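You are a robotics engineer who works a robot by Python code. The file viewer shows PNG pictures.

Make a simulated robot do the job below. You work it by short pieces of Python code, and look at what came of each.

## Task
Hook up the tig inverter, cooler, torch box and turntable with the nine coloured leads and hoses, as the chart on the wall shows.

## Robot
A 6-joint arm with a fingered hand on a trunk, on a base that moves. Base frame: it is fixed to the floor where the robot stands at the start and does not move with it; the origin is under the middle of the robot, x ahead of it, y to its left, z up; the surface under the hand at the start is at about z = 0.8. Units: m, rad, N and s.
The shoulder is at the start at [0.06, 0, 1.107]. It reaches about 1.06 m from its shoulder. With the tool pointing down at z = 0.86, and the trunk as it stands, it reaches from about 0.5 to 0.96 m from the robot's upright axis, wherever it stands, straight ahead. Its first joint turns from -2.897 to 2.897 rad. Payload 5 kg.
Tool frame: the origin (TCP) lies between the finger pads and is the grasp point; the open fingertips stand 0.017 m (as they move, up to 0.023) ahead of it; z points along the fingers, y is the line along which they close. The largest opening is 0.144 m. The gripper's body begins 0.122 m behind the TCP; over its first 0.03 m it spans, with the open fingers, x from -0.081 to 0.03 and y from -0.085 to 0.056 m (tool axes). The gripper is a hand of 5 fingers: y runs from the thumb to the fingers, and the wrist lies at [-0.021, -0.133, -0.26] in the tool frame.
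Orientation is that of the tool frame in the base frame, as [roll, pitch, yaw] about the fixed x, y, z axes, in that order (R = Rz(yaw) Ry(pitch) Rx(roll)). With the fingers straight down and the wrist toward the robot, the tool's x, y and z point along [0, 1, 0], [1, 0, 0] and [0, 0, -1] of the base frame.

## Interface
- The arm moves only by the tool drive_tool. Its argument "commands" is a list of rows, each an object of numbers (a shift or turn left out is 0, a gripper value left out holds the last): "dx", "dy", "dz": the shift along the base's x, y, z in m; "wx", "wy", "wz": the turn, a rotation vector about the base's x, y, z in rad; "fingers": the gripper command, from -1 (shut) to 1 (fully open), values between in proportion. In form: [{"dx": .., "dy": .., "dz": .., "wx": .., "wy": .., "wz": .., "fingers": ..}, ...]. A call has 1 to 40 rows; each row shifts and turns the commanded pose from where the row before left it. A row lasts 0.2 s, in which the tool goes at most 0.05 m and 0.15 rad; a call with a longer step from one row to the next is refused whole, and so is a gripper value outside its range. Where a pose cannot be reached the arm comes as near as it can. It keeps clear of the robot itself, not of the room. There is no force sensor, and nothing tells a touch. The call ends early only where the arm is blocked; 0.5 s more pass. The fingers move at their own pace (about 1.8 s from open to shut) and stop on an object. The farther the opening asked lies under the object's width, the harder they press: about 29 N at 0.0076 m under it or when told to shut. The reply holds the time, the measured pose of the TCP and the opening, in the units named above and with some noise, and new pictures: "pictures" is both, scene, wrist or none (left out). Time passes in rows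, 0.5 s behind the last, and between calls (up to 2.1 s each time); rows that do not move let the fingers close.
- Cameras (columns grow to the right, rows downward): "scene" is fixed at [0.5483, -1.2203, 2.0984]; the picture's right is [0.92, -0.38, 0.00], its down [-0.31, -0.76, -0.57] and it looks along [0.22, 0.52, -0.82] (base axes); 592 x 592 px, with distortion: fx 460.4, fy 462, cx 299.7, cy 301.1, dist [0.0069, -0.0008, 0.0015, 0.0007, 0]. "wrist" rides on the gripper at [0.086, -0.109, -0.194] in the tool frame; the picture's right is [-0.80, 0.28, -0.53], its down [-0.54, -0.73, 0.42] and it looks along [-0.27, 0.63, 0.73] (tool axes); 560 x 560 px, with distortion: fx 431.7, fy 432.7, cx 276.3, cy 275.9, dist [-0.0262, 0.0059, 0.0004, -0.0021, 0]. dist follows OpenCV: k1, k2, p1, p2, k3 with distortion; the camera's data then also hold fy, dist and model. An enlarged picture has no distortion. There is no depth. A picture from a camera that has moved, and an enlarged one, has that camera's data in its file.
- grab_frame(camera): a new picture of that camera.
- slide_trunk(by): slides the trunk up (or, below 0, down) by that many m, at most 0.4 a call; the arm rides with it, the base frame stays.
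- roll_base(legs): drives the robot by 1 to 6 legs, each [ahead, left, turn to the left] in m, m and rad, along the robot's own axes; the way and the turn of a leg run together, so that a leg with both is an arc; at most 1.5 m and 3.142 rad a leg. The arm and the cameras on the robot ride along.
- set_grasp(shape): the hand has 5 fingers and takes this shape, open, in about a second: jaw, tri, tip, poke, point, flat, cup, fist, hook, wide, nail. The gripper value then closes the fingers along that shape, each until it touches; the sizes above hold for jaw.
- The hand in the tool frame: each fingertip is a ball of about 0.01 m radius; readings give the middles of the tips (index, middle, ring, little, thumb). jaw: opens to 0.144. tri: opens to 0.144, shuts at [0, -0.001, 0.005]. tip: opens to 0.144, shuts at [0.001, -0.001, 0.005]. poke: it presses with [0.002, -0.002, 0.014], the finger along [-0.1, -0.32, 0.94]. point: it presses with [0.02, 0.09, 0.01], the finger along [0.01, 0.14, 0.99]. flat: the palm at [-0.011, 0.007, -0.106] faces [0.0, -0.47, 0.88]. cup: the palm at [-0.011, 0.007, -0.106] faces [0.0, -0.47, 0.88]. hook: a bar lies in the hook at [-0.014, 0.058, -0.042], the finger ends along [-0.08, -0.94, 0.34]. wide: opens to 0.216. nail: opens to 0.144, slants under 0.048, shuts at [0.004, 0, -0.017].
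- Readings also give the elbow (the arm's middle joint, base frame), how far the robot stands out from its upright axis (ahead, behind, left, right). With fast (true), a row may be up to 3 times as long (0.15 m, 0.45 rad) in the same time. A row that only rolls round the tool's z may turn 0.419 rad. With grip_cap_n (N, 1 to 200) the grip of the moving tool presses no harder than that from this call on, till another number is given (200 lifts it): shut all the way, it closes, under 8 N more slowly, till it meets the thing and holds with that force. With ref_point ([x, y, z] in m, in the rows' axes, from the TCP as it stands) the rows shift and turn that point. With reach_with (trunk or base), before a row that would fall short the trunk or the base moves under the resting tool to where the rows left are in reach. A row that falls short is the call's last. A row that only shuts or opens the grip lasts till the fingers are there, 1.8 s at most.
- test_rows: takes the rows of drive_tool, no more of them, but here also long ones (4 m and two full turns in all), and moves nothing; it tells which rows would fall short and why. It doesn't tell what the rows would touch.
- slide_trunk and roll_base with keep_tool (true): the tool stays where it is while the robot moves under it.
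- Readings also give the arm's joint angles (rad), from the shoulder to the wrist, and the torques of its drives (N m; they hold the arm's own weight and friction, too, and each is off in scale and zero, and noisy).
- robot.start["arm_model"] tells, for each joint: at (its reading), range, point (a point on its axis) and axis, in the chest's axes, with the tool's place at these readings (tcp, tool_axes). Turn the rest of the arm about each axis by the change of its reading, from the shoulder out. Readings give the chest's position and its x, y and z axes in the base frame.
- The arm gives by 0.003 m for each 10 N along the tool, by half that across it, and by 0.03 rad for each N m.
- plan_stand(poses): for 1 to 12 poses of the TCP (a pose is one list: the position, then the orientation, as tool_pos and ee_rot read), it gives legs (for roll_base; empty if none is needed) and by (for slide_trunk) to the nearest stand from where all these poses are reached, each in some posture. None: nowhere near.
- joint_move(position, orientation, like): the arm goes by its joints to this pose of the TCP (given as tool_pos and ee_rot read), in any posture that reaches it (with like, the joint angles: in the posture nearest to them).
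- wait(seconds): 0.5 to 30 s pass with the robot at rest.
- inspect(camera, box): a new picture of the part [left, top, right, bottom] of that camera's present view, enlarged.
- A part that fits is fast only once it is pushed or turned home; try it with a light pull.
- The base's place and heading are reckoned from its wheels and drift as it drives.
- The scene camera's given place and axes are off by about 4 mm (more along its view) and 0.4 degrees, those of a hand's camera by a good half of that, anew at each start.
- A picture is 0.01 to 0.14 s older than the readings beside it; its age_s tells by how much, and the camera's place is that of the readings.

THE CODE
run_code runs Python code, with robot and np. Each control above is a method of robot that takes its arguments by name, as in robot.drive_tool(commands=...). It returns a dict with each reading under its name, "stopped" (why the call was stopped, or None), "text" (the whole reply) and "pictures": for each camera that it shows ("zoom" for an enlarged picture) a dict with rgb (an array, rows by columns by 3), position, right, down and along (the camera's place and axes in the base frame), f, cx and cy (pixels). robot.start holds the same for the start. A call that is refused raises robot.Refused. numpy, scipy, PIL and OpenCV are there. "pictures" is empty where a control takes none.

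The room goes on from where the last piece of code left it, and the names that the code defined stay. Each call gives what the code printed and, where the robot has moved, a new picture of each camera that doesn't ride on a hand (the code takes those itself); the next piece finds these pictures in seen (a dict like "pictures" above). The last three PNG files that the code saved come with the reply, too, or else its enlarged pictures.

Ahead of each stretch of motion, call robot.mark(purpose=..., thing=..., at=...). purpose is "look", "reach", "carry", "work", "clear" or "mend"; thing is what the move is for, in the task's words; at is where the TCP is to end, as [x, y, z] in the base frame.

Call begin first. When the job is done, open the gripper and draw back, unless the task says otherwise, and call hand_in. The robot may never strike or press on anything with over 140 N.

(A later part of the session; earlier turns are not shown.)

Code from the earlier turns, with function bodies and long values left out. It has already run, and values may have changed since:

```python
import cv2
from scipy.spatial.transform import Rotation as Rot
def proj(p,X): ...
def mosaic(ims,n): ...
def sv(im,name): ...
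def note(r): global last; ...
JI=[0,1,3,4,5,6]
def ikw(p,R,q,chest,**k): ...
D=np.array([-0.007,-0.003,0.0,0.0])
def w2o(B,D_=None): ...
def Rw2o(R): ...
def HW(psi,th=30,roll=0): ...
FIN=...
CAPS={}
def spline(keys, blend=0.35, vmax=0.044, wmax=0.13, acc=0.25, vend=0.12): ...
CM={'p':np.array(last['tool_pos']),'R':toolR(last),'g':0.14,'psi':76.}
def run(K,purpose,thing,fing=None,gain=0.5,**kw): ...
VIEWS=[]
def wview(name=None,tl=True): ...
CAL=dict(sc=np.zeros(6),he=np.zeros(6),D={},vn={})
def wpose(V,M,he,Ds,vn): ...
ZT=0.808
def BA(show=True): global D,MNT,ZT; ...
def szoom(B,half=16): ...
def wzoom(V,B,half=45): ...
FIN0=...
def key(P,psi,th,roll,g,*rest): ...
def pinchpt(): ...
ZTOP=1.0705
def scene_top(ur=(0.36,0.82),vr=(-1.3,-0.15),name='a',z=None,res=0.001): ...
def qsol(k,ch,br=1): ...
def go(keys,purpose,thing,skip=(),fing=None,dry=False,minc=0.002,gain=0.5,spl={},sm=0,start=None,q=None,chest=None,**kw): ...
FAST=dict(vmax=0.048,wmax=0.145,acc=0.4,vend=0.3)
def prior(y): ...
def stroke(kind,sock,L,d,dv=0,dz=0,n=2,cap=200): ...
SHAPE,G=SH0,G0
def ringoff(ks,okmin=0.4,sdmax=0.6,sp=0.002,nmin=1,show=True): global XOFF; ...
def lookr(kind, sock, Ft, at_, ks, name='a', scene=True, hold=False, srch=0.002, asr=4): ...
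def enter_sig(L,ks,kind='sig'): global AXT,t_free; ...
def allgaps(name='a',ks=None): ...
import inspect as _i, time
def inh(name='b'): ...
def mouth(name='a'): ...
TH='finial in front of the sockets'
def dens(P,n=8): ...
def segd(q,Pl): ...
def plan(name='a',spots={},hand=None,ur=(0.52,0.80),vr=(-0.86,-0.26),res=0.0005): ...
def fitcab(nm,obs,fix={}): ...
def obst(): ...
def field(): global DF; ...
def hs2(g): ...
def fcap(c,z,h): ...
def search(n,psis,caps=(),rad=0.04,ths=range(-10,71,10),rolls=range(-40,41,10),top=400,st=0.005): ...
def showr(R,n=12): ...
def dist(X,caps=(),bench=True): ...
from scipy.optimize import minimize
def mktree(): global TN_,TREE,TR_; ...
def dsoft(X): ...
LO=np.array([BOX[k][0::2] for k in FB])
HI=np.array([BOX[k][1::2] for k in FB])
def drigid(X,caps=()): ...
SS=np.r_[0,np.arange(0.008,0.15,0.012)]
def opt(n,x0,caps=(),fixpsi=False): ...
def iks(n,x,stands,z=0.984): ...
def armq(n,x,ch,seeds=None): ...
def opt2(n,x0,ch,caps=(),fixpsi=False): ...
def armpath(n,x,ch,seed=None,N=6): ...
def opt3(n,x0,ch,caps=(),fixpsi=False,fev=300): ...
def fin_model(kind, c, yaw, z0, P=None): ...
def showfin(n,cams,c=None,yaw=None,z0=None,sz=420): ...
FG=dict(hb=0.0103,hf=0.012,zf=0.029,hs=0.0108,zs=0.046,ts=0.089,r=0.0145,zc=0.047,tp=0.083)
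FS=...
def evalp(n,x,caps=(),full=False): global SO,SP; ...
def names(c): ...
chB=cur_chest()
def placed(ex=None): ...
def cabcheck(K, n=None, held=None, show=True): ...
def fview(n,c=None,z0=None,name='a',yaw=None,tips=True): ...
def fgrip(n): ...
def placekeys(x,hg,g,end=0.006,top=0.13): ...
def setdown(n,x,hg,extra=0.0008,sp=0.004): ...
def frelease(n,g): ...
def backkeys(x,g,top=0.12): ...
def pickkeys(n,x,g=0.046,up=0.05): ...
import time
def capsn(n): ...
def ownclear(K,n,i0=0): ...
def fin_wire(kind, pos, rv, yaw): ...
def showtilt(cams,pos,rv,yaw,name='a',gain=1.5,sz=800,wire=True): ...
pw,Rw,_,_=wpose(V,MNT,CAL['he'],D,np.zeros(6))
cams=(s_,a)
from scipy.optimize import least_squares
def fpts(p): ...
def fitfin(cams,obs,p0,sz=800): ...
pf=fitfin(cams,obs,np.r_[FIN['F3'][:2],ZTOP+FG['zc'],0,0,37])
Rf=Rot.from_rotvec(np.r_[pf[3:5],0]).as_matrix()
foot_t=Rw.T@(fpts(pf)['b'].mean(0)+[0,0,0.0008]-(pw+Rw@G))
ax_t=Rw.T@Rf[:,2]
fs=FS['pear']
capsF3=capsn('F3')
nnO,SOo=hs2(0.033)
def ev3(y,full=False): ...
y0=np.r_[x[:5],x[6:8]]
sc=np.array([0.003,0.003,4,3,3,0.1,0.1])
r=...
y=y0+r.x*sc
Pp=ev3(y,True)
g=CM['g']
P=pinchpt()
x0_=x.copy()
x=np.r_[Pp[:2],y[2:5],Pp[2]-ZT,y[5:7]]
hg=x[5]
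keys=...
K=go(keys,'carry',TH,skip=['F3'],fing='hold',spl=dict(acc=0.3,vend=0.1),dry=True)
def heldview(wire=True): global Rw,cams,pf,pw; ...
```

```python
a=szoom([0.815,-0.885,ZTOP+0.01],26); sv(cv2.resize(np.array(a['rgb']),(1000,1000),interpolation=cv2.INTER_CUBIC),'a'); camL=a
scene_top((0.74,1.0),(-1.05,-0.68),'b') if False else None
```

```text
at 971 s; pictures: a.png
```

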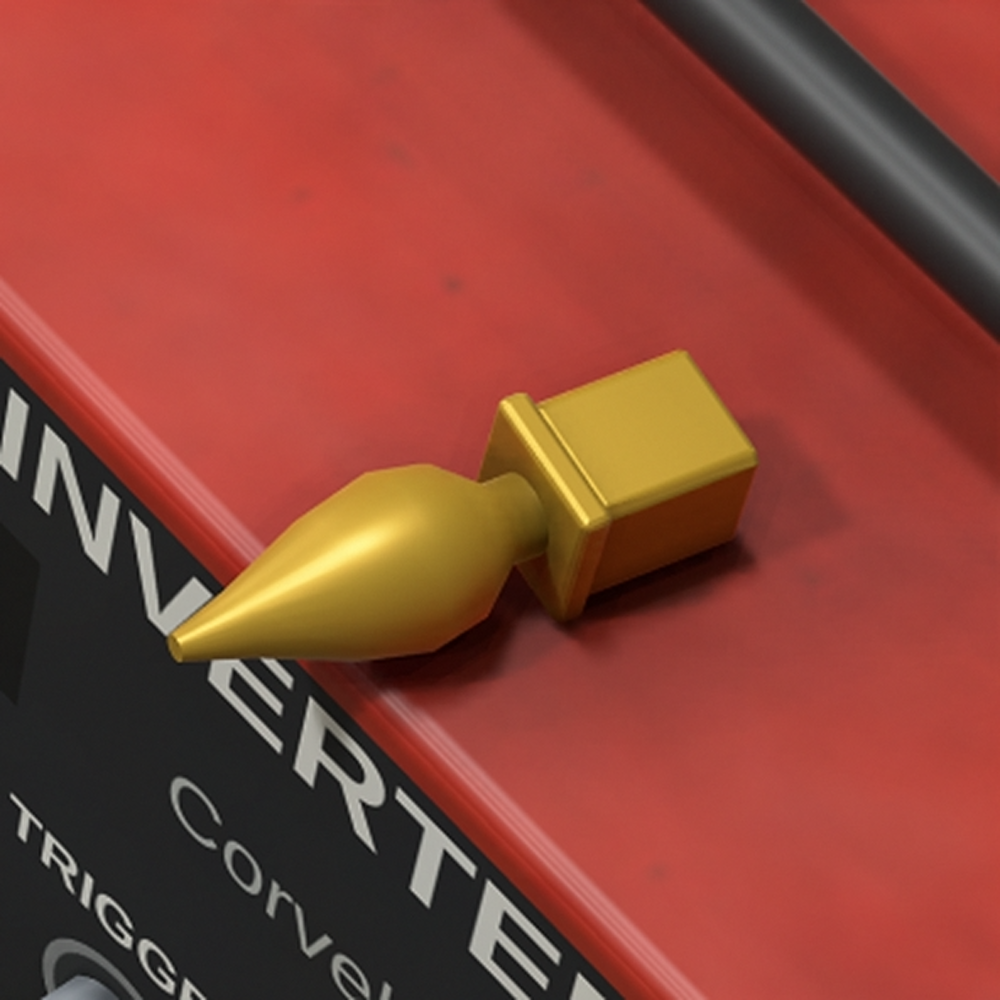

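```python
F3_before=fview.cams
def savg(B,half,n=8):
    P_=[szoom(B,half) for _ in range(n)]; p=dict(P_[0]); p['rgb']=np.mean([np.array(q['rgb'],float) for q in P_],0); return p
def hp_(im,s1=1.5,s2=14,g=10):
    im=np.array(im,np.float32); L=np.log(im.mean(2)+8); d=cv2.GaussianBlur(L,(0,0),s1)-cv2.GaussianBlur(L,(0,0),s2); return np.repeat(np.clip(128+d*g*128,0,255).astype(np.uint8)[...,None],3,2)
pa=savg([0.812,-0.895,ZTOP+0.012],18)
sv(np.hstack([cv2.resize(pa['rgb'].astype(np.uint8),(800,800)),cv2.resize(hp_(pa['rgb']),(800,800))]),'a')
sv(np.hstack([cv2.resize(hp_(F3_before[0]['rgb'],g=6),(800,800)),cv2.resize(hp_(F3_before[1]['rgb'],g=6),(800,800))]),'b')
```

```text
at 971 s; pictures: a.png, b.png
```

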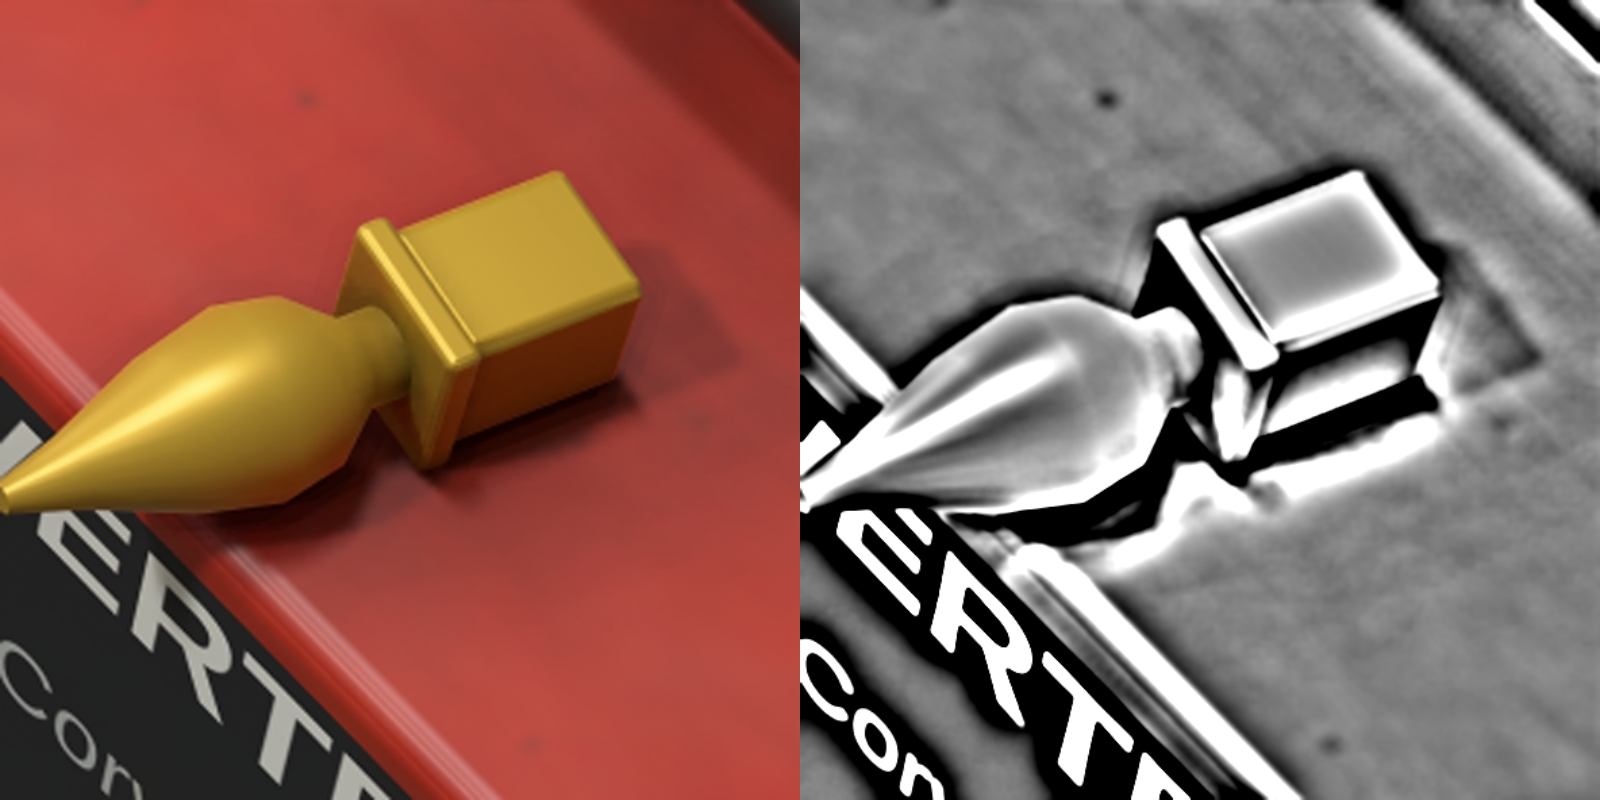

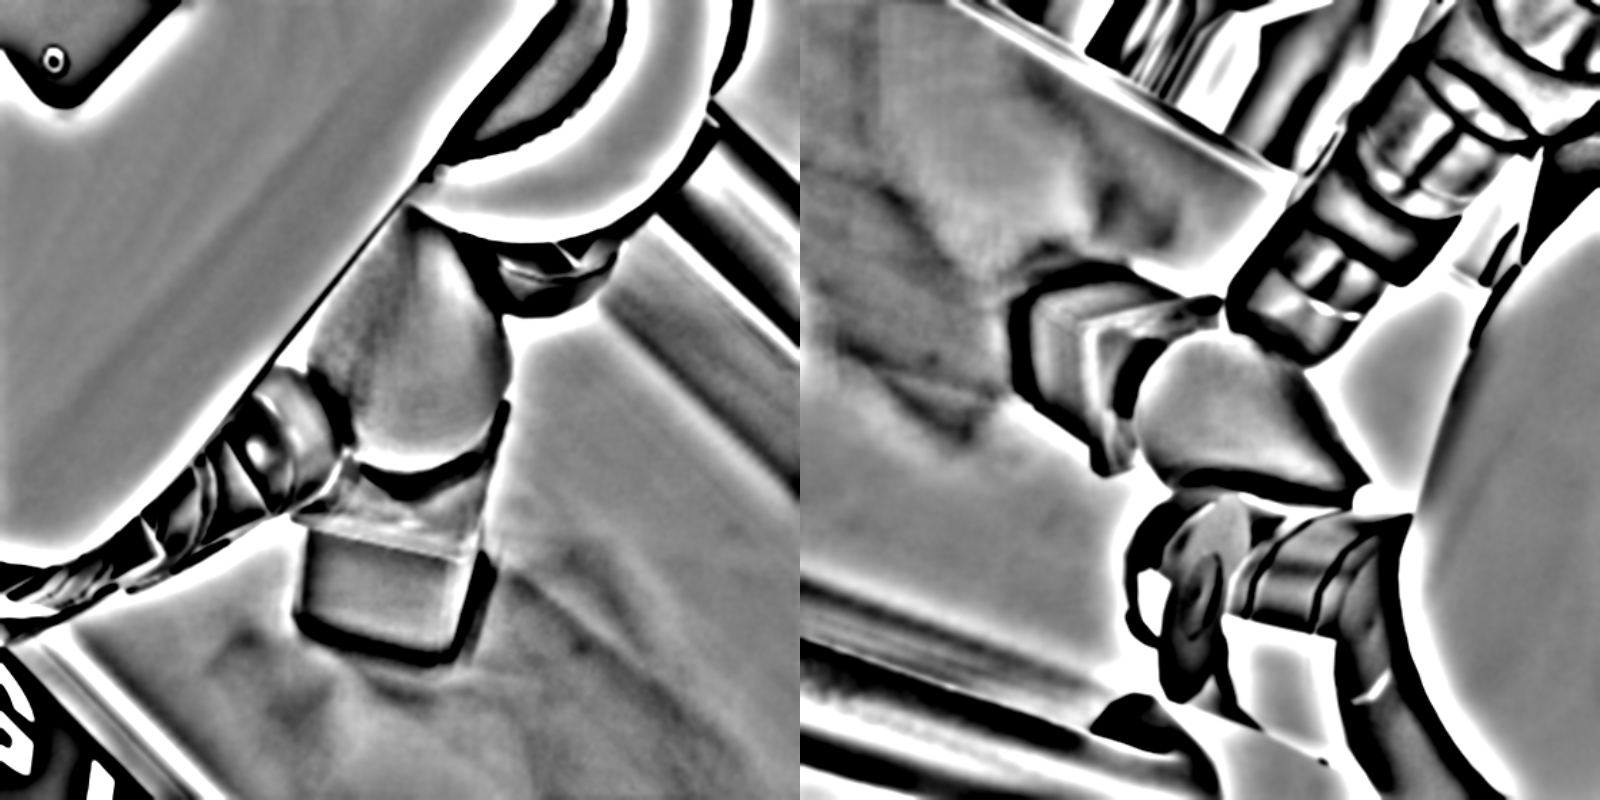

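```python
def enh(im,sz=530,lo=1,hi=99.5):
    im=np.array(im,np.float32); L=im[...,:2].mean(2); L=np.log(L+10); L=L-0.8*cv2.GaussianBlur(L,(0,0),im.shape[0]/25); a_,b_=np.percentile(L,[lo,hi]); return cv2.resize(np.repeat(np.clip((L-a_)/(b_-a_)*255,0,255).astype(np.uint8)[...,None],3,2),(sz,sz),interpolation=cv2.INTER_CUBIC)
ims=[]
for n in ['F4','F5']: ims.append(enh(savg(list(FIN[n][:2])+[ZT+0.015],8,4)['rgb']))
ims.append(enh(savg([0.835,-0.90,ZTOP+0.012],10,4)['rgb']))
ims.append(enh(np.array(F3_before[0]['rgb'])[300:520,170:390])); ims.append(enh(np.array(F3_before[1]['rgb'])[160:350,140:330]))
V=wview(tl=False); a=wzoom(V,list(FIN['F2'][:2])+[ZT+0.015],40); sv(V['w']['rgb'],'b'); VIEWS.pop(); ims.append(enh(a['rgb']))
sv(mosaic(ims,3),'a'); print(len(VIEWS))
```

```text
40
at 971 s; pictures: b.png, a.png
```

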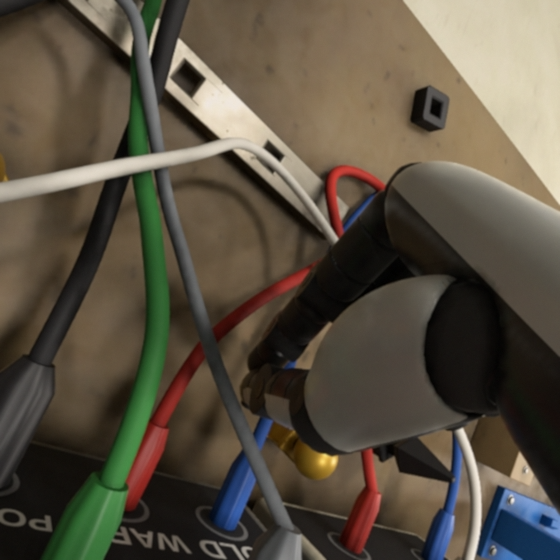

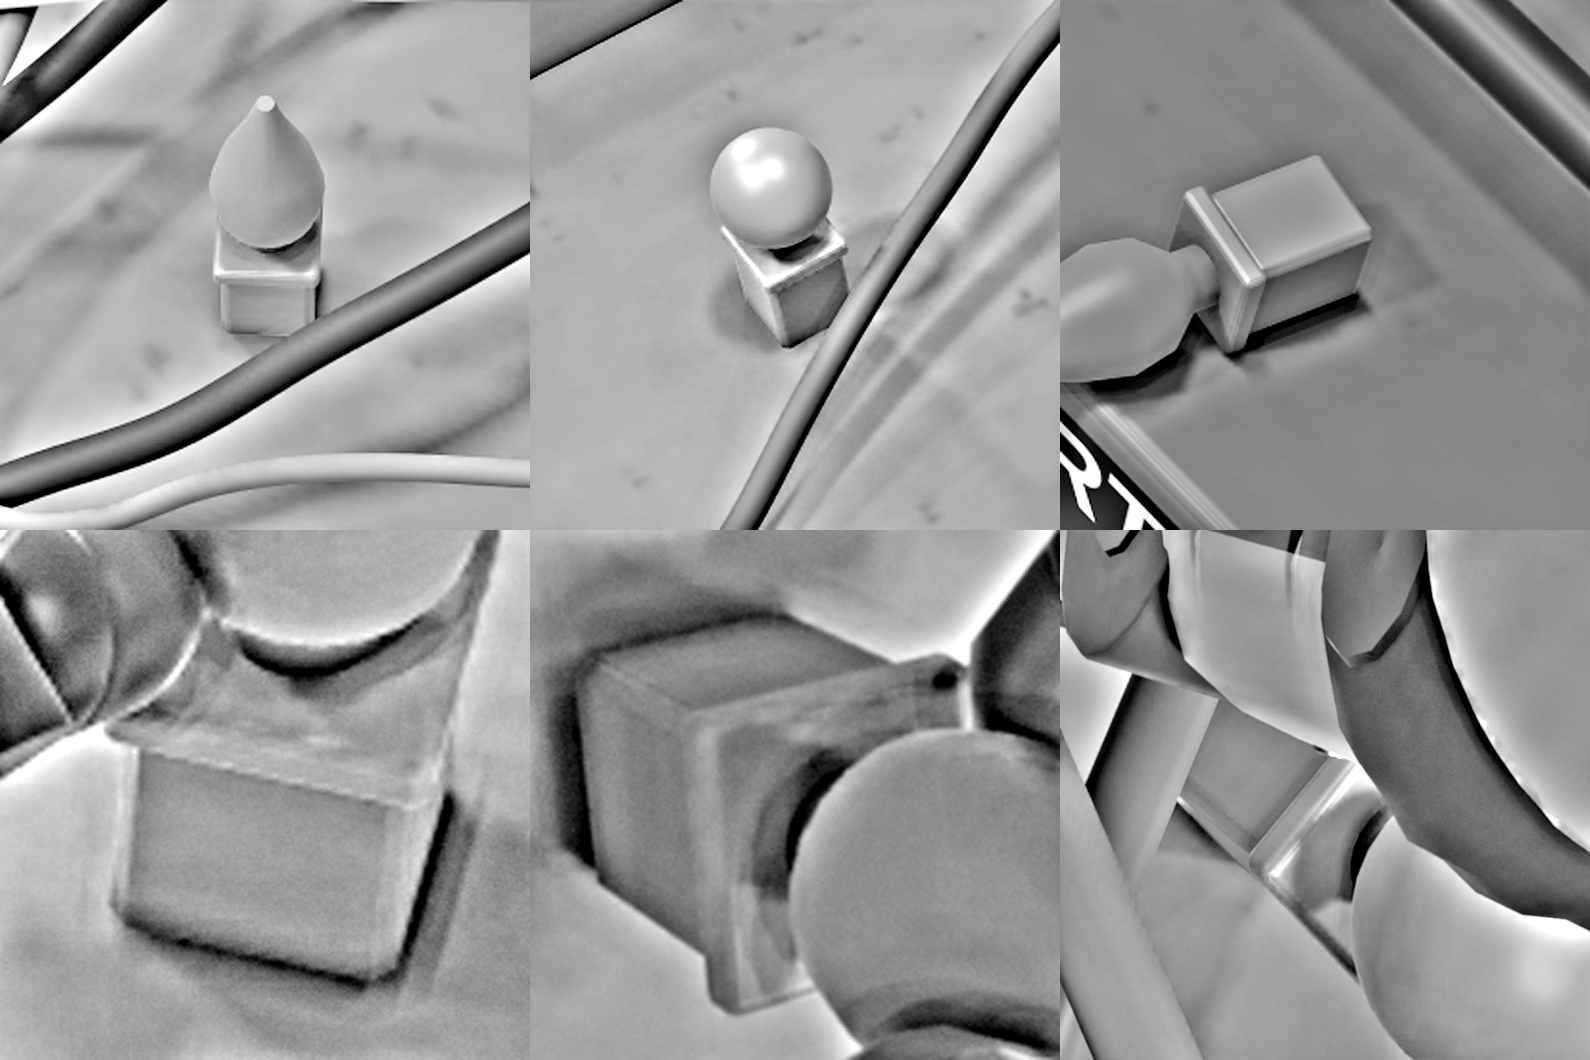

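```python
PROF=np.array([[0.029,0.0052],[0.034,0.0052],[0.038,0.0098],[0.046,0.0131],[0.053,0.0122],[0.063,0.0085],[0.083,0.0016]])
def wire_b():
    sq=lambda h,z: np.array([[h,h,z],[-h,h,z],[-h,-h,z],[h,-h,z],[h,h,z]]); t=np.linspace(0,2*np.pi,25)
    return [sq(0.0103,0),sq(0.012,0.029),sq(0.012,0.026),sq(0.0103,0.026)]+[np.c_[r*np.cos(t),r*np.sin(t),np.full(25,z)] for z,r in PROF[[3,6]]]
def Rlie(az,pit,ro=0):  # body z (foot->tip) along azimuth az, raised by pit; body x = top face
    return Rot.from_euler('z',az,degrees=True).as_matrix()@Rot.from_euler('y',-pit,degrees=True).as_matrix()@Rot.from_euler('x',ro,degrees=True).as_matrix()@np.array([[0,0,1],[0,-1,0],[1,0,0.]])
def showpose(cams,c,R_,name='a',gain=1.2,sz=800,wire=True):
    ims=[]
    for p in cams:
        im=np.clip(np.array(p['rgb'])*gain,0,255).astype(np.uint8); s=sz/im.shape[0]; im=cv2.resize(im,(sz,sz),interpolation=cv2.INTER_CUBIC)
        if wire:
            for Lk in wire_b(): cv2.polylines(im,[(((proj(p,(Lk-[0,0,0.0345])@R_.T+c)+0.5)*s-0.5)*4).round().astype(np.int32)],False,(0,255,255),1,cv2.LINE_AA,2)
        ims.append(im)
    sv(np.hstack(ims),name)
def pose_res(cams,obs,c,R_,sz):
    W=wire_b(); M=dict(b=W[0][:4],f=W[1][:4],g=W[2][:4],t=np.array([[0,0,0.083]])); r=[]
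    for ci,kind,uv in obs:
        s=sz/cams[ci]['rgb'].shape[0]; q=(proj(cams[ci],(M[kind]-[0,0,0.0345])@R_.T+c)+0.5)*s-0.5; d=q-np.array(uv); r+=list(d[np.linalg.norm(d,axis=1).argmin()])
    return np.array(r)
obs=[(0,'b',(685,347)),(0,'b',(759,458)),(0,'b',(737,540)),(0,'f',(503,398)),(0,'f',(585,528)),(0,'f',(563,620)),(0,'t',(176,646))]
r=least_squares(lambda p:np.r_[pose_res([camL],obs,p[:3],Rlie(p[3],p[4]),1000),(p[2]-ZTOP-0.0123)*2e4,(p[4]-3)*1],[0.815,-0.9,ZTOP+0.0123,170,3],x_scale=[1e-3]*3+[1,1]); pl=r.x; print(pl.round(4),r.fun.round(0))
showpose([camL],pl[:3],Rlie(pl[3],pl[4]))
print({k:np.round(v,3).tolist() if not isinstance(v,tuple) else [np.round(a,3).tolist() for a in v] for k,v in CAPS.items()}); print(LO.round(3),HI.round(3))
```

```text
[  0.8088  -0.8901   1.0828 142.7927 -29.4527] [ 23.  29.   3.  -6. -15. -37.  -4.  19. -20. -24.  16.  30.  -4. -10.  -0. -32.]
{'collar': [[0.446, -0.455, 0.8], [0.446, -0.455, 0.806], 0.021], 'gcollar': [[0.638, -1.171, 0.8], [0.638, -1.171, 0.81], 0.016], 'flat': [[0.582, -0.505, 0.797], [0.529, -0.975, 0.797], 0.016], 'P_t_cold': [[0.783, -0.517, 0.859], [0.752, -0.517, 0.859], 0.008], 'P_c_supply': [[0.783, -0.31, 0.859], [0.752, -0.31, 0.859], 0.008], 'torch': [[0.845, -0.53, 1.047], [0.845, -0.66, 1.047], 0.014], 'tcap': [[0.845, -0.662, 1.02], [0.845, -0.662, 1.11], 0.009], 'those': [[0.85, -0.52, 1.05], [0.93, -0.51, 1.06], 0.012], 'P_t_warm': [[0.783, -0.579, 0.859], [0.752, -0.579, 0.859], 0.008], 'P_c_return': [[0.783, -0.41, 0.859], [0.752, -0.41, 0.859], 0.008], 'P_t_power': [[0.783, -0.641, 0.859], [0.741, -0.641, 0.859], 0.012], 'P_i_minus': [[0.783, -0.749, 0.859], [0.741, -0.749, 0.859], 0.012], 'P_t_gas': [[0.783, -0.619, 0.934], [0.752, -0.619, 0.934], 0.008], 'P_i_gas': [[0.783, -0.822, 0.859],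 [0.752, -0.822, 0.859], 0.008], 'col0': [[0.429, 0.331, 0.8], [0.429, 0.331, 0.806], 0.019], 'col1': [[0.429, 0.251, 0.8], [0.429, 0.251, 0.806], 0.019], 'col2': [[0.429, 0.174, 0.8], [0.429, 0.174, 0.806], 0.019], 'col3': [[0.429, 0.091, 0.8], [0.429, 0.091, 0.806], 0.019], 'P_i_purge': [[0.783, -0.896, 0.86], [0.752, -0.896, 0.86], 0.008], 'P_u_purge': [[0.783, -1.193, 0.86], [0.752, -1.193, 0.86], 0.008], 'P_i_plus': [[0.783, -0.969, 0.86], [0.741, -0.969, 0.86], 0.012], 'P_u_earth': [[0.783, -1.093, 0.86], [0.741, -1.093, 0.86], 0.012], 'P_u_start': [[0.783, -1.144, 0.935], [0.753, -1.144, 0.935], 0.01], 'P_i_auto': [[0.783, -0.959, 0.935], [0.753, -0.959, 0.935], 0.01], 'P_i_trigger': [[0.783, -0.859, 0.935], [0.753, -0.859, 0.935], 0.01], 'P_t_switch': [[0.783, -0.545, 0.935], [0.753, -0.545, 0.935], 0.01], 'P_c_flow': [[0.783, -0.41, 0.935], [0.753, -0.41, 0.935], 0.01], 'P_i_pump': [[0.783, -0.759, 0.935], [0.753, -0.759, 0.935], 0.01]}
[[ 0.785 -0.462  0.8  ]
 [ 0.825 -0.341  1.07 ]
 [ 0.785 -0.68   0.8  ]
 [ 0.785 -1.018  0.8  ]
 [ 0.877 -0.948  1.07 ]
 [ 0.468 -0.214  0.8  ]
 [ 0.502 -0.203  0.8  ]
 [ 0.572 -0.203  0.8  ]
 [ 0.642 -0.203  0.8  ]
 [ 0.735 -0.123  0.8  ]] [[ 0.985 -0.262  1.07 ]
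 [ 0.868 -0.297  1.09 ]
 [ 0.985 -0.48   1.01 ]
 [ 0.985 -0.699  1.07 ]
 [ 0.896 -0.77   1.118]
 [ 0.699 -0.171  0.852]
 [ 0.518 -0.185  1.072]
 [ 0.588 -0.185  1.037]
 [ 0.658 -0.185  1.107]
 [ 0.772 -0.086  0.974]]
at 971 s; pictures: a.png
```

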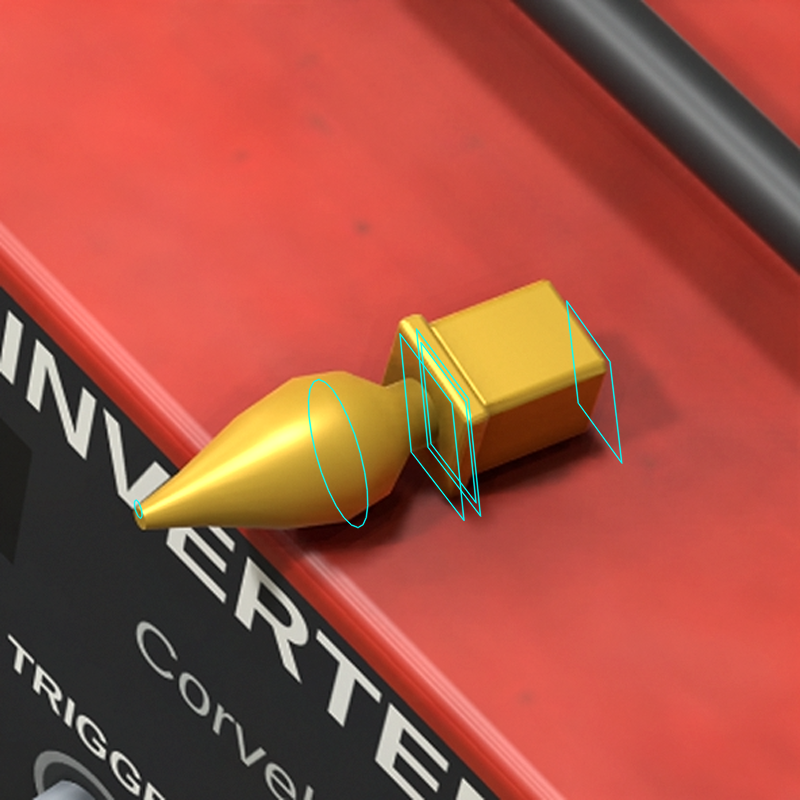

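```python
r=least_squares(lambda p:np.r_[pose_res([camL],obs,p[:3],Rlie(p[3],p[4]),1000),(p[2]-ZTOP-0.0123)*2e4,(p[4]-3)*3],[0.809,-0.890,ZTOP+0.0123,178,3],x_scale=[1e-3]*3+[1,1]); pl=r.x; print(pl.round(4),r.fun.round(0))
showpose([camL],pl[:3],Rlie(pl[3],pl[4]))
```

```text
[  0.8099  -0.8871   1.0828 167.8622   1.2616] [ 1. -4.  4. -2. -1.  1. -5. -3.  1.  1. -5.  8.  4. -2. -0. -5.]
at 971 s; pictures: a.png
```

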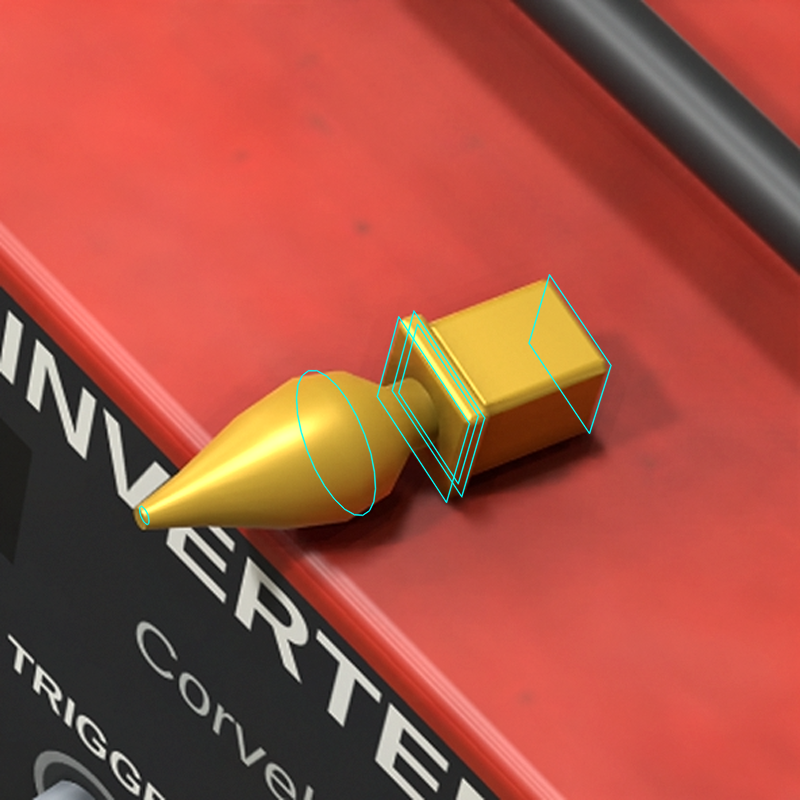

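```python
def ev4(y,hg,gop,full=False):
    sp=y[:2]; R_=HW(*y[2:5]); d=np.r_[y[5:7],1.]; d/=np.linalg.norm(d); Pp=np.r_[sp,ZT+hg]; off=SS[:,None,None]*d; nn,SO_=ev4.H[gop]
    Xh=Pp+(SO_[:,:3]-G)@R_.T+off; Xf=np.c_[np.tile(sp,(len(fs),1)),ZT+fs[:,0]]+off
    ds,nm=dsoft(Xh.reshape(-1,3)); hs_=ds.reshape(len(SS),-1)-SO_[:,3]; hr=drigid(Xh.reshape(-1,3),capsF3).reshape(len(SS),-1)-SO_[:,3]
    ff=np.minimum(dsoft(Xf.reshape(-1,3))[0],drigid(Xf.reshape(-1,3),capsF3)).reshape(len(SS),-1)-fs[:,1]; offd=np.linalg.norm(sp-FIN0['F3'][0]); hb=(Xh[0,:,2]-ZT-SO_[:,3]).min()
    if full:
        j=np.unravel_index(hr.argmin(),hr.shape); o=np.argsort(hs_.min(0))[:4]; q=qsol(np.array(key(Pp,*y[2:5],0.03)),chB)
        return '%s off %.0f'%(y.round(3).tolist(),offd*1e3)+' soft '+' '.join('%s-%s@%d:%.1f'%(nn[a],nm.reshape(len(SS),-1)[hs_[:,a].argmin(),a],hs_[:,a].argmin(),hs_[:,a].min()*1e3) for a in o)+' rigid %.1f %s'%(hr.min()*1e3,nn[j[1]])+' fin %.1f/%.1f'%(ff[0].min()*1e3,ff.min()*1e3)+' q %s'%(None if q is None else q.round(2).tolist())
    sm=lambda d,m,w=0.003: np.log1p(np.exp(np.clip((m-d)/w,-30,30))).max()
    return sm(hs_,0.002)+0.15*np.log1p(np.exp(np.clip((0.002-hs_.min(0))/0.003,-30,30))).sum()+1.5*sm(hr,0.006,0.002)+1.5*sm(ff[0],0.009,0.002)+sm(ff,0.005,0.002)+2*sm(np.array(-offd),-0.037,0.002)+0.2*(y[5]**2+y[6]**2)+(y[4]/7)**4*0.5+sm(np.array(hb),0.008)
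ev4.H={g_:hs2(g_) for g_ in (0.031,0.032)}
RES={}; t0=time.time()
for hg_,gop in ((0.047,0.032),(0.0345,0.031)):
    for ps in ([-110,-95,-80,-65,-50,-35,-20,20,40,60,80,95,110,127] if hg_>0.04 else [-65,-53,-41,25,37,49,115,127]):
        best=None
        for th in (-20,10,35):
            y0=np.array([0.708,-0.542,ps,th,0,-0.15,0.03]); sc=np.array([0.004,0.003,0,8,3,0.15,0.1])
            c=ev4(y0,hg_,gop)
            if best is None or c<best[0]: best=(c,y0)
        y0=best[1]; r=minimize(lambda z:ev4(y0+z*sc,hg_,gop),np.zeros(7),method='Nelder-Mead',options=dict(initial_simplex=np.vstack([np.zeros(7),np.eye(7)]),maxfev=220,xatol=0.05,fatol=0.01)); RES[hg_,ps]=y0+r.x*sc
        print(hg_,'%.1f'%r.fun,ev4(RES[hg_,ps],hg_,gop,True))
print(time.time()-t0)
```

```text
0.047 8.9 [0.709, -0.542, -110.0, -18.076, 6.287, -0.578, 0.195] off 31 soft tPP+-grey@1:-12.6 tPP-grey@2:-12.5 tMCP-grey@0:-6.9 tIP+-grey@3:-3.5 rigid 8.8 cuff fin 12.5/6.2 q [-0.06, 0.98, 1.23, -0.03, 1.64, 2.75]
0.047 20.2 [0.727, -0.541, -95.0, 9.177, 2.186, -1.067, 0.142] off 21 soft tMCP-grey@2:-2.3 tPP+-grey@3:-2.3 tMCP+-grey@1:0.4 tPP-grey@3:2.6 rigid -15.5 p3 fin 10.0/5.3 q [-0.25, 1.43, 0.4, -0.9, 2.5, 2.57]
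0.047 17.0 [0.711, -0.543, -80.0, -21.002, 9.378, -0.403, 0.077] off 29 soft tPP-grey@2:-11.0 tPP+-grey@2:-11.0 tMCP-grey@1:-7.8 itip+-red@0:-4.5 rigid -3.7 tMCP fin 12.6/7.3 q [-0.11, 1.07, 1.06, -0.33, 1.87, 2.26]
0.047 25.3 [0.711, -0.544, -65.0, -21.276, 2.873, 0.136, 0.132] off 27 soft itip+-red@0:-5.8 tPP-grey@3:-5.8 tPP+-grey@2:-5.8 itip-red@0:-5.4 rigid -18.2 tPP+ fin 12.2/5.5 q [-0.16, 1.28, 0.69, -0.73, 2.34, 1.86]
0.047 11.2 [0.709, -0.545, -50.0, 36.357, 3.731, -0.084, 0.0] off 29 soft lPIP-white@1:-10.6 ttip+-blue@0:-10.5 ltip-white@1:-10.5 lPIP+-white@1:-8.9 rigid 8.1 ttip fin 10.9/7.4 q [-0.54, 1.1, 1.19, -1.15, 1.8, 2.92]
0.047 7.6 [0.711, -0.543, -35.0, 25.764, 5.059, -0.129, 0.027] off 29 soft itip+-red@0:-9.5 itip-red@1:-9.5 ttip+-blue@0:-9.3 ttip-blue@1:-8.9 rigid 10.4 cam fin 12.9/9.0 q [-0.51, 0.94, 1.42, -1.04, 1.5, 2.76]
0.047 7.1 [0.712, -0.544, -20.0, 24.137, 0.371, -0.03, 0.005] off 27 soft ttip+-blue@0:-10.2 ttip-blue@1:-10.2 itip-red@1:-10.2 itip+-red@0:-9.3 rigid 14.8 ttip fin 12.8/9.7 q [-0.53, 0.89, 1.53, -1.15, 1.4, 2.66]
0.047 11.9 [0.708, -0.542, 20.0, 8.382, 3.877, -0.256, 0.077] off 31 soft mPIP+-grey@2:-10.2 iDIP+-grey@2:-10.1 iDIP+-grey@3:-9.8 itip+-red@0:-9.7 rigid 17.2 iDIP fin 12.3/7.9 q [-0.43, 0.71, 1.77, -1.13, 0.93, 2.14]
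0.047 11.2 [0.708, -0.543, 40.0, -0.394, -0.994, -0.199, 0.064] off 31 soft rPIP+-grey@1:-9.4 mPIP+-grey@2:-9.3 rPIP-grey@1:-9.0 iDIP+-grey@3:-8.7 rigid 8.4 iDIP fin 12.3/8.2 q [-0.44, 0.71, 1.79, -1.27, 0.9, 1.9]
0.047 13.0 [0.707, -0.543, 60.0, 8.261, -5.402, -0.245, 0.097] off 32 soft iDIP+-grey@3:-8.9 lPIP+-grey@0:-8.9 rPIP+-grey@1:-8.7 mPIP+-grey@2:-8.6 rigid 7.5 iPIP+ fin 11.3/8.0 q [-0.37, 0.6, 2.07, -1.98, 0.57, 2.51]
0.047 21.5 [0.707, -0.544, 80.0, 23.375, -8.157, -0.139, 0.117] off 30 soft rPP+-green@0:-15.1 lPIP-green@4:-14.0 rPP-green@2:-13.7 lPIP+-green@3:-12.9 rigid 5.4 mPIP fin 10.2/8.3 q [-0.1, 0.62, 2.2, 2.77, 0.64, -2.68]
0.047 7.4 [0.704, -0.541, 95.0, -37.426, -7.913, -0.399, 0.137] off 36 soft ttip-red@0:-2.8 iDIP-blue@0:-1.6 rPIP-grey@1:1.2 itip+-blue@0:1.4 rigid 3.8 rPIP+ fin 11.3/6.7 q [-0.58, 0.76, 1.92, -1.95, 1.0, 1.51]
0.047 21.9 [0.707, -0.543, 110.0, -7.743, -3.861, -0.141, 0.119] off 32 soft rDIP-grey@1:-9.9 rPIP+-grey@1:-9.9 rPIP+-grey@2:-9.2 ttip-red@0:-6.4 rigid -9.2 mPP fin 11.7/6.5 q [-0.22, 0.57, 2.08, -3.09, 0.27, 2.79]
0.047 7.6 [0.707, -0.543, 127.0, -40.702, -5.992, -0.031, 0.041] off 32 soft itip+-blue@0:-9.7 ttip-red@0:-9.6 ttip+-red@0:-4.5 iDIP-blue@0:-4.2 rigid 8.2 itip+ fin 11.0/8.9 q [-0.43, 0.65, 2.18, -2.78, 0.85, 1.84]
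0.0345 28.1 [0.717, -0.546, -65.0, -17.105, 2.459, 0.06, 0.141] off 22 soft iDIP-red@0:-9.5 itip+-red@0:-8.1 iPIP+-grey@0:-4.0 tPP+-grey@3:-3.3 rigid -20.0 tMCP+ fin 12.7/6.8 q [-0.18, 1.31, 0.66, -0.76, 2.31, 1.93]
0.0345 15.6 [0.706, -0.541, -53.0, 40.938, 1.535, -0.108, -0.006] off 33 soft rPIP+-white@1:-12.3 lPIP-red@0:-12.3 lPIP+-red@0:-12.3 ttip+-blue@1:-12.3 rigid 11.5 ttip fin 11.7/8.6 q [-0.57, 1.21, 1.06, -1.23, 1.94, 2.92]
0.0345 12.7 [0.707, -0.54, -41.0, 35.603, -2.9, -0.368, 0.056] off 33 soft ttip+-blue@1:-11.4 itip+-red@0:-10.4 ttip-blue@2:-8.4 lDIP-white@2:-7.6 rigid 10.8 cam fin 10.6/7.4 q [-0.58, 1.13, 1.2, -1.24, 1.81, 2.8]
0.0345 14.3 [0.709, -0.542, 25.0, 8.99, 1.82, -0.09, -0.027] off 31 soft rPIP+-grey@0:-12.0 mPIP+-grey@3:-12.0 iDIP-red@0:-11.5 iDIP+-grey@4:-10.5 rigid 12.3 iDIP+ fin 11.7/9.2 q [-0.44, 0.72, 1.81, -1.24, 0.88, 2.21]
0.0345 13.1 [0.706, -0.543, 37.0, 4.461, 1.229, -0.059, 0.043] off 32 soft rPIP+-grey@0:-8.4 rPIP-grey@3:-8.3 rPIP+-grey@2:-8.3 mPIP+-grey@3:-8.3 rigid 6.8 iDIP+ fin 10.9/8.5 q [-0.42, 0.7, 1.84, -1.28, 0.8, 2.05]
0.0345 15.4 [0.707, -0.543, 49.0, 9.526, -1.862, -0.051, 0.035] off 32 soft lPIP-grey@1:-10.5 mPIP+-grey@3:-10.5 lPIP+-grey@0:-10.5 rPIP+-grey@2:-9.8 rigid 5.6 iDIP+ fin 11.2/8.7 q [-0.39, 0.64, 2.0, -1.69, 0.61, 2.4]
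0.0345 11.3 [0.708, -0.541, 115.0, -42.908, -5.691, -0.539, 0.126] off 32 soft iDIP-blue@0:-10.6 p1-white@0:-9.8 itip+-blue@1:-7.5 ttip-red@2:-5.7 rigid 4.1 mPIP fin 10.7/6.2 q [-0.53, 0.74, 2.06, -2.39, 0.94, 1.64]
0.0345 8.6 [0.709, -0.541, 127.0, -42.334, -1.584, -0.206, 0.017] off 31 soft itip+-blue@1:-8.7 iDIP-blue@1:-8.6 ttip+-red@0:-8.3 p1-white@0:-7.1 rigid 8.0 lPIP fin 11.4/8.4 q [-0.45, 0.69, 2.12, -2.65, 0.8, 1.71]
39.34075140953064
at 971 s; pictures: none, as the robot has not moved
```

```python
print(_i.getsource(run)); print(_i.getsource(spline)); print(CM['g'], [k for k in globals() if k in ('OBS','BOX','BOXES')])
NK=pl[:3].copy(); psL=pl[3]-180; oL=[psL,55,0]; RL=HW(*oL); print(RL.round(2))
FIN['F3']=[0.82,-0.887,ZTOP-0.05,0.06]
CM['g']=0.0
bk=backkeys(x,0.01,top=0.11)
pre=NK-0.055*RL[:,2]+[0,0,0.012]
keys=bk+[key([0.675,-0.60,1.06],-85,-2,21,0.025),key([0.69,-0.78,1.135],-42,33,8,0.045),key(pre,*oL,0.05,0.02)]
K=go(keys,'mend',TH,skip=['F3'],spl=FAST,dry=True); cabcheck(K,'F3')
for k,q in zip(K,go.Q): print((k[:3]+HW(*k[3:6])@G).round(3),k[3:].round(2),q.round(2))
```

```text
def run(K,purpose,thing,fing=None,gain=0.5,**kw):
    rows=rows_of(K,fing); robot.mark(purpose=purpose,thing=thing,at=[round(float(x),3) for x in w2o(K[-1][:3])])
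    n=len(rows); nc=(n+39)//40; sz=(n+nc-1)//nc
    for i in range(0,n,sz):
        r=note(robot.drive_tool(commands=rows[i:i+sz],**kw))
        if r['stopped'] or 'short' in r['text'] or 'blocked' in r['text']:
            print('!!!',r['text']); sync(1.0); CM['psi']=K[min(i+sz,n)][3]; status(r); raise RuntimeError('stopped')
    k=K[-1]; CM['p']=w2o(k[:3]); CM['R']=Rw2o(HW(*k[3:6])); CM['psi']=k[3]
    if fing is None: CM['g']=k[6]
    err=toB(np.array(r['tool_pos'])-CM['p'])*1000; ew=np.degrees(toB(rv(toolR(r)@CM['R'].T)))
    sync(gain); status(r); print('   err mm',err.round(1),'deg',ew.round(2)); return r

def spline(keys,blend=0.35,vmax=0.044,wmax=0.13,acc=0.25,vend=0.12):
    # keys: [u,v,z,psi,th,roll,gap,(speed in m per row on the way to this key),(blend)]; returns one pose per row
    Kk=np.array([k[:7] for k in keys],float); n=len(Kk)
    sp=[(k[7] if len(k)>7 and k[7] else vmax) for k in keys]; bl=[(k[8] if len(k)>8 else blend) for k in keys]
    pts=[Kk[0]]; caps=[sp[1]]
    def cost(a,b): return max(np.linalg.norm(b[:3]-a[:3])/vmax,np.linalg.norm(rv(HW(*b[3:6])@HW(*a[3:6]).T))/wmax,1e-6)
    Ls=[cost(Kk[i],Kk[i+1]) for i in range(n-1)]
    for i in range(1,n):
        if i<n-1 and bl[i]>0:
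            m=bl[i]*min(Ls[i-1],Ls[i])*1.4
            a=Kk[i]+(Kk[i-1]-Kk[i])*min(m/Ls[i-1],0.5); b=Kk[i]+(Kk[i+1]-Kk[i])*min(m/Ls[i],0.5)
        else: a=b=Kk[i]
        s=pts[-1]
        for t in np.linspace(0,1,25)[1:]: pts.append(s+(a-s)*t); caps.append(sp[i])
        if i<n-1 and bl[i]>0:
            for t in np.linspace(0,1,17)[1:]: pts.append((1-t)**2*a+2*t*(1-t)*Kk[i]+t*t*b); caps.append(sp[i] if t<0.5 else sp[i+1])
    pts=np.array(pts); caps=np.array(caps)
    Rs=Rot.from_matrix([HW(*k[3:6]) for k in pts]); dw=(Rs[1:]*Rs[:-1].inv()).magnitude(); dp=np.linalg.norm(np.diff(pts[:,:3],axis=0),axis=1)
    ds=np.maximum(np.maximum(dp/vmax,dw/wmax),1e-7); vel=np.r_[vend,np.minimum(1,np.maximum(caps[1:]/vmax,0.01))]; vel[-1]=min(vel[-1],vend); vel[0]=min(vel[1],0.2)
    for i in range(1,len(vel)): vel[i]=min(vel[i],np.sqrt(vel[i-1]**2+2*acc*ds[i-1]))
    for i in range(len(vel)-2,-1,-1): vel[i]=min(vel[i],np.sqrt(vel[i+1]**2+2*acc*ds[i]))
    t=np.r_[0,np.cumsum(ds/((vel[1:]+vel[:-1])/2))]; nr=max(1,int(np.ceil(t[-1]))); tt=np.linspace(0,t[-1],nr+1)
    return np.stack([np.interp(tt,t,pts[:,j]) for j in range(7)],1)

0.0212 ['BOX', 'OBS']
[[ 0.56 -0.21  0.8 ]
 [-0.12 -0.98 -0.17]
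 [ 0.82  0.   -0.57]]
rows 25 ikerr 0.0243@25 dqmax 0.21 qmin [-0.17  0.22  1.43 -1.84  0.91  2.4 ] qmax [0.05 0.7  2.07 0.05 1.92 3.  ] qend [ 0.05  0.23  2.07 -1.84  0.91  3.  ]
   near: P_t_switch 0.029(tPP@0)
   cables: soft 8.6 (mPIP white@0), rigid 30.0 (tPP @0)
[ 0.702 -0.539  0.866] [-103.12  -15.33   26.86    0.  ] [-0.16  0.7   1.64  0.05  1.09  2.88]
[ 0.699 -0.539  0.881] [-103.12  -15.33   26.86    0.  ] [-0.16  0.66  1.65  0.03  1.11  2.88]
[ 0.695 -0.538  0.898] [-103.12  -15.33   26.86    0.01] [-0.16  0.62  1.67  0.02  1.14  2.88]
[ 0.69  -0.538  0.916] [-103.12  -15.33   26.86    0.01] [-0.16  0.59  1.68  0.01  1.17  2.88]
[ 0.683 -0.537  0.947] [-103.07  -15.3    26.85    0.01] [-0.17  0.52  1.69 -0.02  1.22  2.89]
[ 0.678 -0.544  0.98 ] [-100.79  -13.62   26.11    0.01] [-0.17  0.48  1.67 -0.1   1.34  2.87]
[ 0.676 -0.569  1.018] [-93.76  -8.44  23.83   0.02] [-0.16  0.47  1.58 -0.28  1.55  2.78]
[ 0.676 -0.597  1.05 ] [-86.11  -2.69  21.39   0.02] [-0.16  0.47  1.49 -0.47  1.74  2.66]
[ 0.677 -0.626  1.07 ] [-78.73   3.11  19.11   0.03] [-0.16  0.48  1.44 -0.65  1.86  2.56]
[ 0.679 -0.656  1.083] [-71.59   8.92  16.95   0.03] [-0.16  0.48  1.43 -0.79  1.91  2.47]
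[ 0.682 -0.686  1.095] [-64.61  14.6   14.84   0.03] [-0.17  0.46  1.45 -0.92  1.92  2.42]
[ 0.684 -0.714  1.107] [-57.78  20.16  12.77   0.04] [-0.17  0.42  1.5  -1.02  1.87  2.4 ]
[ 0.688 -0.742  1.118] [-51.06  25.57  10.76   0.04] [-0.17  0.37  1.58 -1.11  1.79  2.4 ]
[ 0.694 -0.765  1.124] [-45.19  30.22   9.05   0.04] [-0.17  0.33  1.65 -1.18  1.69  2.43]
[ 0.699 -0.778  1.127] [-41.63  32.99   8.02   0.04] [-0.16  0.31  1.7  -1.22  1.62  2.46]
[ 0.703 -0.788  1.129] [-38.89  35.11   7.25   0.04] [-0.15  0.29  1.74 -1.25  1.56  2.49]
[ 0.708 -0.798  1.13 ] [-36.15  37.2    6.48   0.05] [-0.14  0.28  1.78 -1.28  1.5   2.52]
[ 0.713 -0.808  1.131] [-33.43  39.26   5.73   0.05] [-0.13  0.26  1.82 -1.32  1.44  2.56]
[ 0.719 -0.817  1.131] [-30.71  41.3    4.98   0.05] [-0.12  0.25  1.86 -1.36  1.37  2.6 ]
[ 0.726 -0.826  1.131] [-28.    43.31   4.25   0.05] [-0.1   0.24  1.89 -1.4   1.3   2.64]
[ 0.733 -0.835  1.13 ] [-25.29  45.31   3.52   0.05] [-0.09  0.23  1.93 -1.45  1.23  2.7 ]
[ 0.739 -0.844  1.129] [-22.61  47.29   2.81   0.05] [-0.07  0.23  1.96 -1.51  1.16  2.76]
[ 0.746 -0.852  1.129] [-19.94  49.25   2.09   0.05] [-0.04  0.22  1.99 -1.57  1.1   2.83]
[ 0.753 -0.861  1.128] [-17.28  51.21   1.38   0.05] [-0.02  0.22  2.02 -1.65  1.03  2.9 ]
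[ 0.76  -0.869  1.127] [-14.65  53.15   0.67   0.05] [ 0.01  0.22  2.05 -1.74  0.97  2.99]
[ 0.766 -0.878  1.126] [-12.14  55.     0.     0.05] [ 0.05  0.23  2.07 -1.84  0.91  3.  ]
at 971 s; pictures: none, as the robot has not moved
```

```python
def qk(P_,o,seed):
    R_=HW(*o); q,e,_=ikw(w2o(np.array(P_)-R_@G),Rw2o(R_),np.array(seed,float),chB,it=60,lim=False); return q,e
q=np.array([0,0.25,2.0,-1.6,1.0,2.9])
for th in (55,50,45,40,35,30,20):
    q,e=qk(NK,[psL,th,0],q); print('i',th,q.round(2),round(e,4))
for th in (-55,-45,-35): print('ii',th,qsol(np.array(key(NK,psL+180,th,0,0.04)),chB))
for Pq in ([0.82,-0.80,ZTOP+0.035],[0.81,-0.88,ZTOP+0.035]):
  q=np.array([-0.4,0.6,1.2,-0.8,0.8,0.2])
  for ps in (120,100,80,60,40,20,0):
    q,e=qk(Pq,[ps,-45,0],q); print('up',Pq,ps,q.round(2),round(e,4))
```

```text
i 55 [ 0.06  0.41  1.94 -1.9   0.91  3.16] 0.0
i 50 [ 0.06  0.4   1.89 -1.74  0.89  2.96] 0.0
i 45 [ 0.07  0.41  1.84 -1.59  0.9   2.75] 0.0
i 40 [ 0.07  0.42  1.77 -1.45  0.93  2.54] 0.0
i 35 [ 0.08  0.44  1.69 -1.34  0.99  2.35] 0.0
i 30 [ 0.08  0.47  1.61 -1.25  1.07  2.16] 0.0
i 20 [ 0.09  0.55  1.42 -1.15  1.27  1.83] 0.0
ii -55 [0.568  0.4698 1.7403 1.1225 1.084  2.7773]
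ii -45 [0.5486 0.5026 1.599  0.8706 1.1179 3.1087]
ii -35 [ 0.5286  0.5707  1.4229  0.625   1.2328 -2.902 ]
up [0.82, -0.8, 1.1055] 120 [ 0.08  0.28  1.87 -1.37  0.16  0.35] 0.0
up [0.82, -0.8, 1.1055] 100 [-0.05  0.38  1.72 -1.44  0.62  0.44] 0.0
up [0.82, -0.8, 1.1055] 80 [-0.12  0.55  1.47 -1.43  1.07  0.39] 0.0
up [0.82, -0.8, 1.1055] 60 [-0.14  0.77  1.1  -1.47  1.52  0.27] 0.0
up [0.82, -0.8, 1.1055] 40 [-0.12  1.19  0.37 -1.71  2.14 -0.11] 0.0
up [0.82, -0.8, 1.1055] 20 [-0.08  1.2   0.37 -1.69  2.39  0.04] 0.0795
up [0.82, -0.8, 1.1055] 0 [-0.01  1.36 -0.   -1.45  2.73  0.32] 0.2362
up [0.81, -0.88, 1.1055] 120 [ 0.24  0.28  1.86  0.02  0.03 -1.07] 0.0
up [0.81, -0.88, 1.1055] 100 [ 0.1   0.36  1.75 -1.42  0.47  0.42] 0.0
up [0.81, -0.88, 1.1055] 80 [ 0.02  0.51  1.53 -1.42  0.92  0.39] 0.0
up [0.81, -0.88, 1.1055] 60 [-0.02  0.72  1.2  -1.44  1.38  0.3 ] 0.0
up [0.81, -0.88, 1.1055] 40 [-0.01  1.04  0.64 -1.58  1.91  0.06] 0.0
up [0.81, -0.88, 1.1055] 20 [ 0.02  1.48 -0.16 -2.01  2.62 -0.45] 0.0488
up [0.81, -0.88, 1.1055] 0 [ 0.08  1.15  0.42 -1.27  2.32  0.52] 0.1964
at 971 s; pictures: none, as the robot has not moved
```

```python
oL=[psL,47,0]; RL=HW(*oL); pre=NK-0.055*RL[:,2]+[0,0,0.006]
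keys=bk+[key([0.675,-0.60,1.06],-85,-3,21,0.025),key([0.70,-0.78,1.135],-42,27,8,0.045),key(pre,*oL,0.048,0.025)]
K=go(keys,'mend',TH,skip=['F3'],spl=FAST,dry=True); cabcheck(K,'F3')
go(keys,'mend',TH,skip=['F3'],spl=FAST,grip_cap_n=30)
V=wview(tl=False); a=wzoom(V,NK+[-0.006,0,0],75); sv(V['w']['rgb'],'b'); VIEWS.pop(); s_=szoom(NK+[-0.006,0,0],24); cams=(s_,a); showpose(cams,NK,Rlie(pl[3],pl[4]))
```

```text
rows 22 ikerr 0.0000@6 dqmax 0.22 qmin [-0.17  0.24  1.4  -1.59  0.91  2.28] qmax [0.05 0.7  1.97 0.05 1.94 2.89] qend [ 0.05  0.24  1.97 -1.59  0.91  2.75]
   near: P_t_switch 0.029(tPP@0)
   cables: soft 8.6 (mPIP white@0), rigid 30.0 (tPP @0)
rows 22 ikerr 0.0000@6 dqmax 0.22 qmin [-0.17  0.24  1.4  -1.59  0.91  2.28] qmax [0.05 0.7  1.97 0.05 1.94 2.89] qend [ 0.05  0.24  1.97 -1.59  0.91  2.75]
   near: P_t_switch 0.029(tPP@0)
t 976.2 stopped None tcp [ 0.7663 -0.8764  1.1282] ang [-12.   46.6  -0. ] gap 0.0515 q [ 0.06  0.24  1.97 -1.59  0.91  2.74] tq [ -0.24 -22.45 -15.52  -2.25   0.38  -0.13] chest [ 0.06 -0.68  1.17]
   err mm [-0.4  1.4 -0.4] deg [0.05 0.36 0.17]
at 976 s; pictures: scene, b.png, a.png
```

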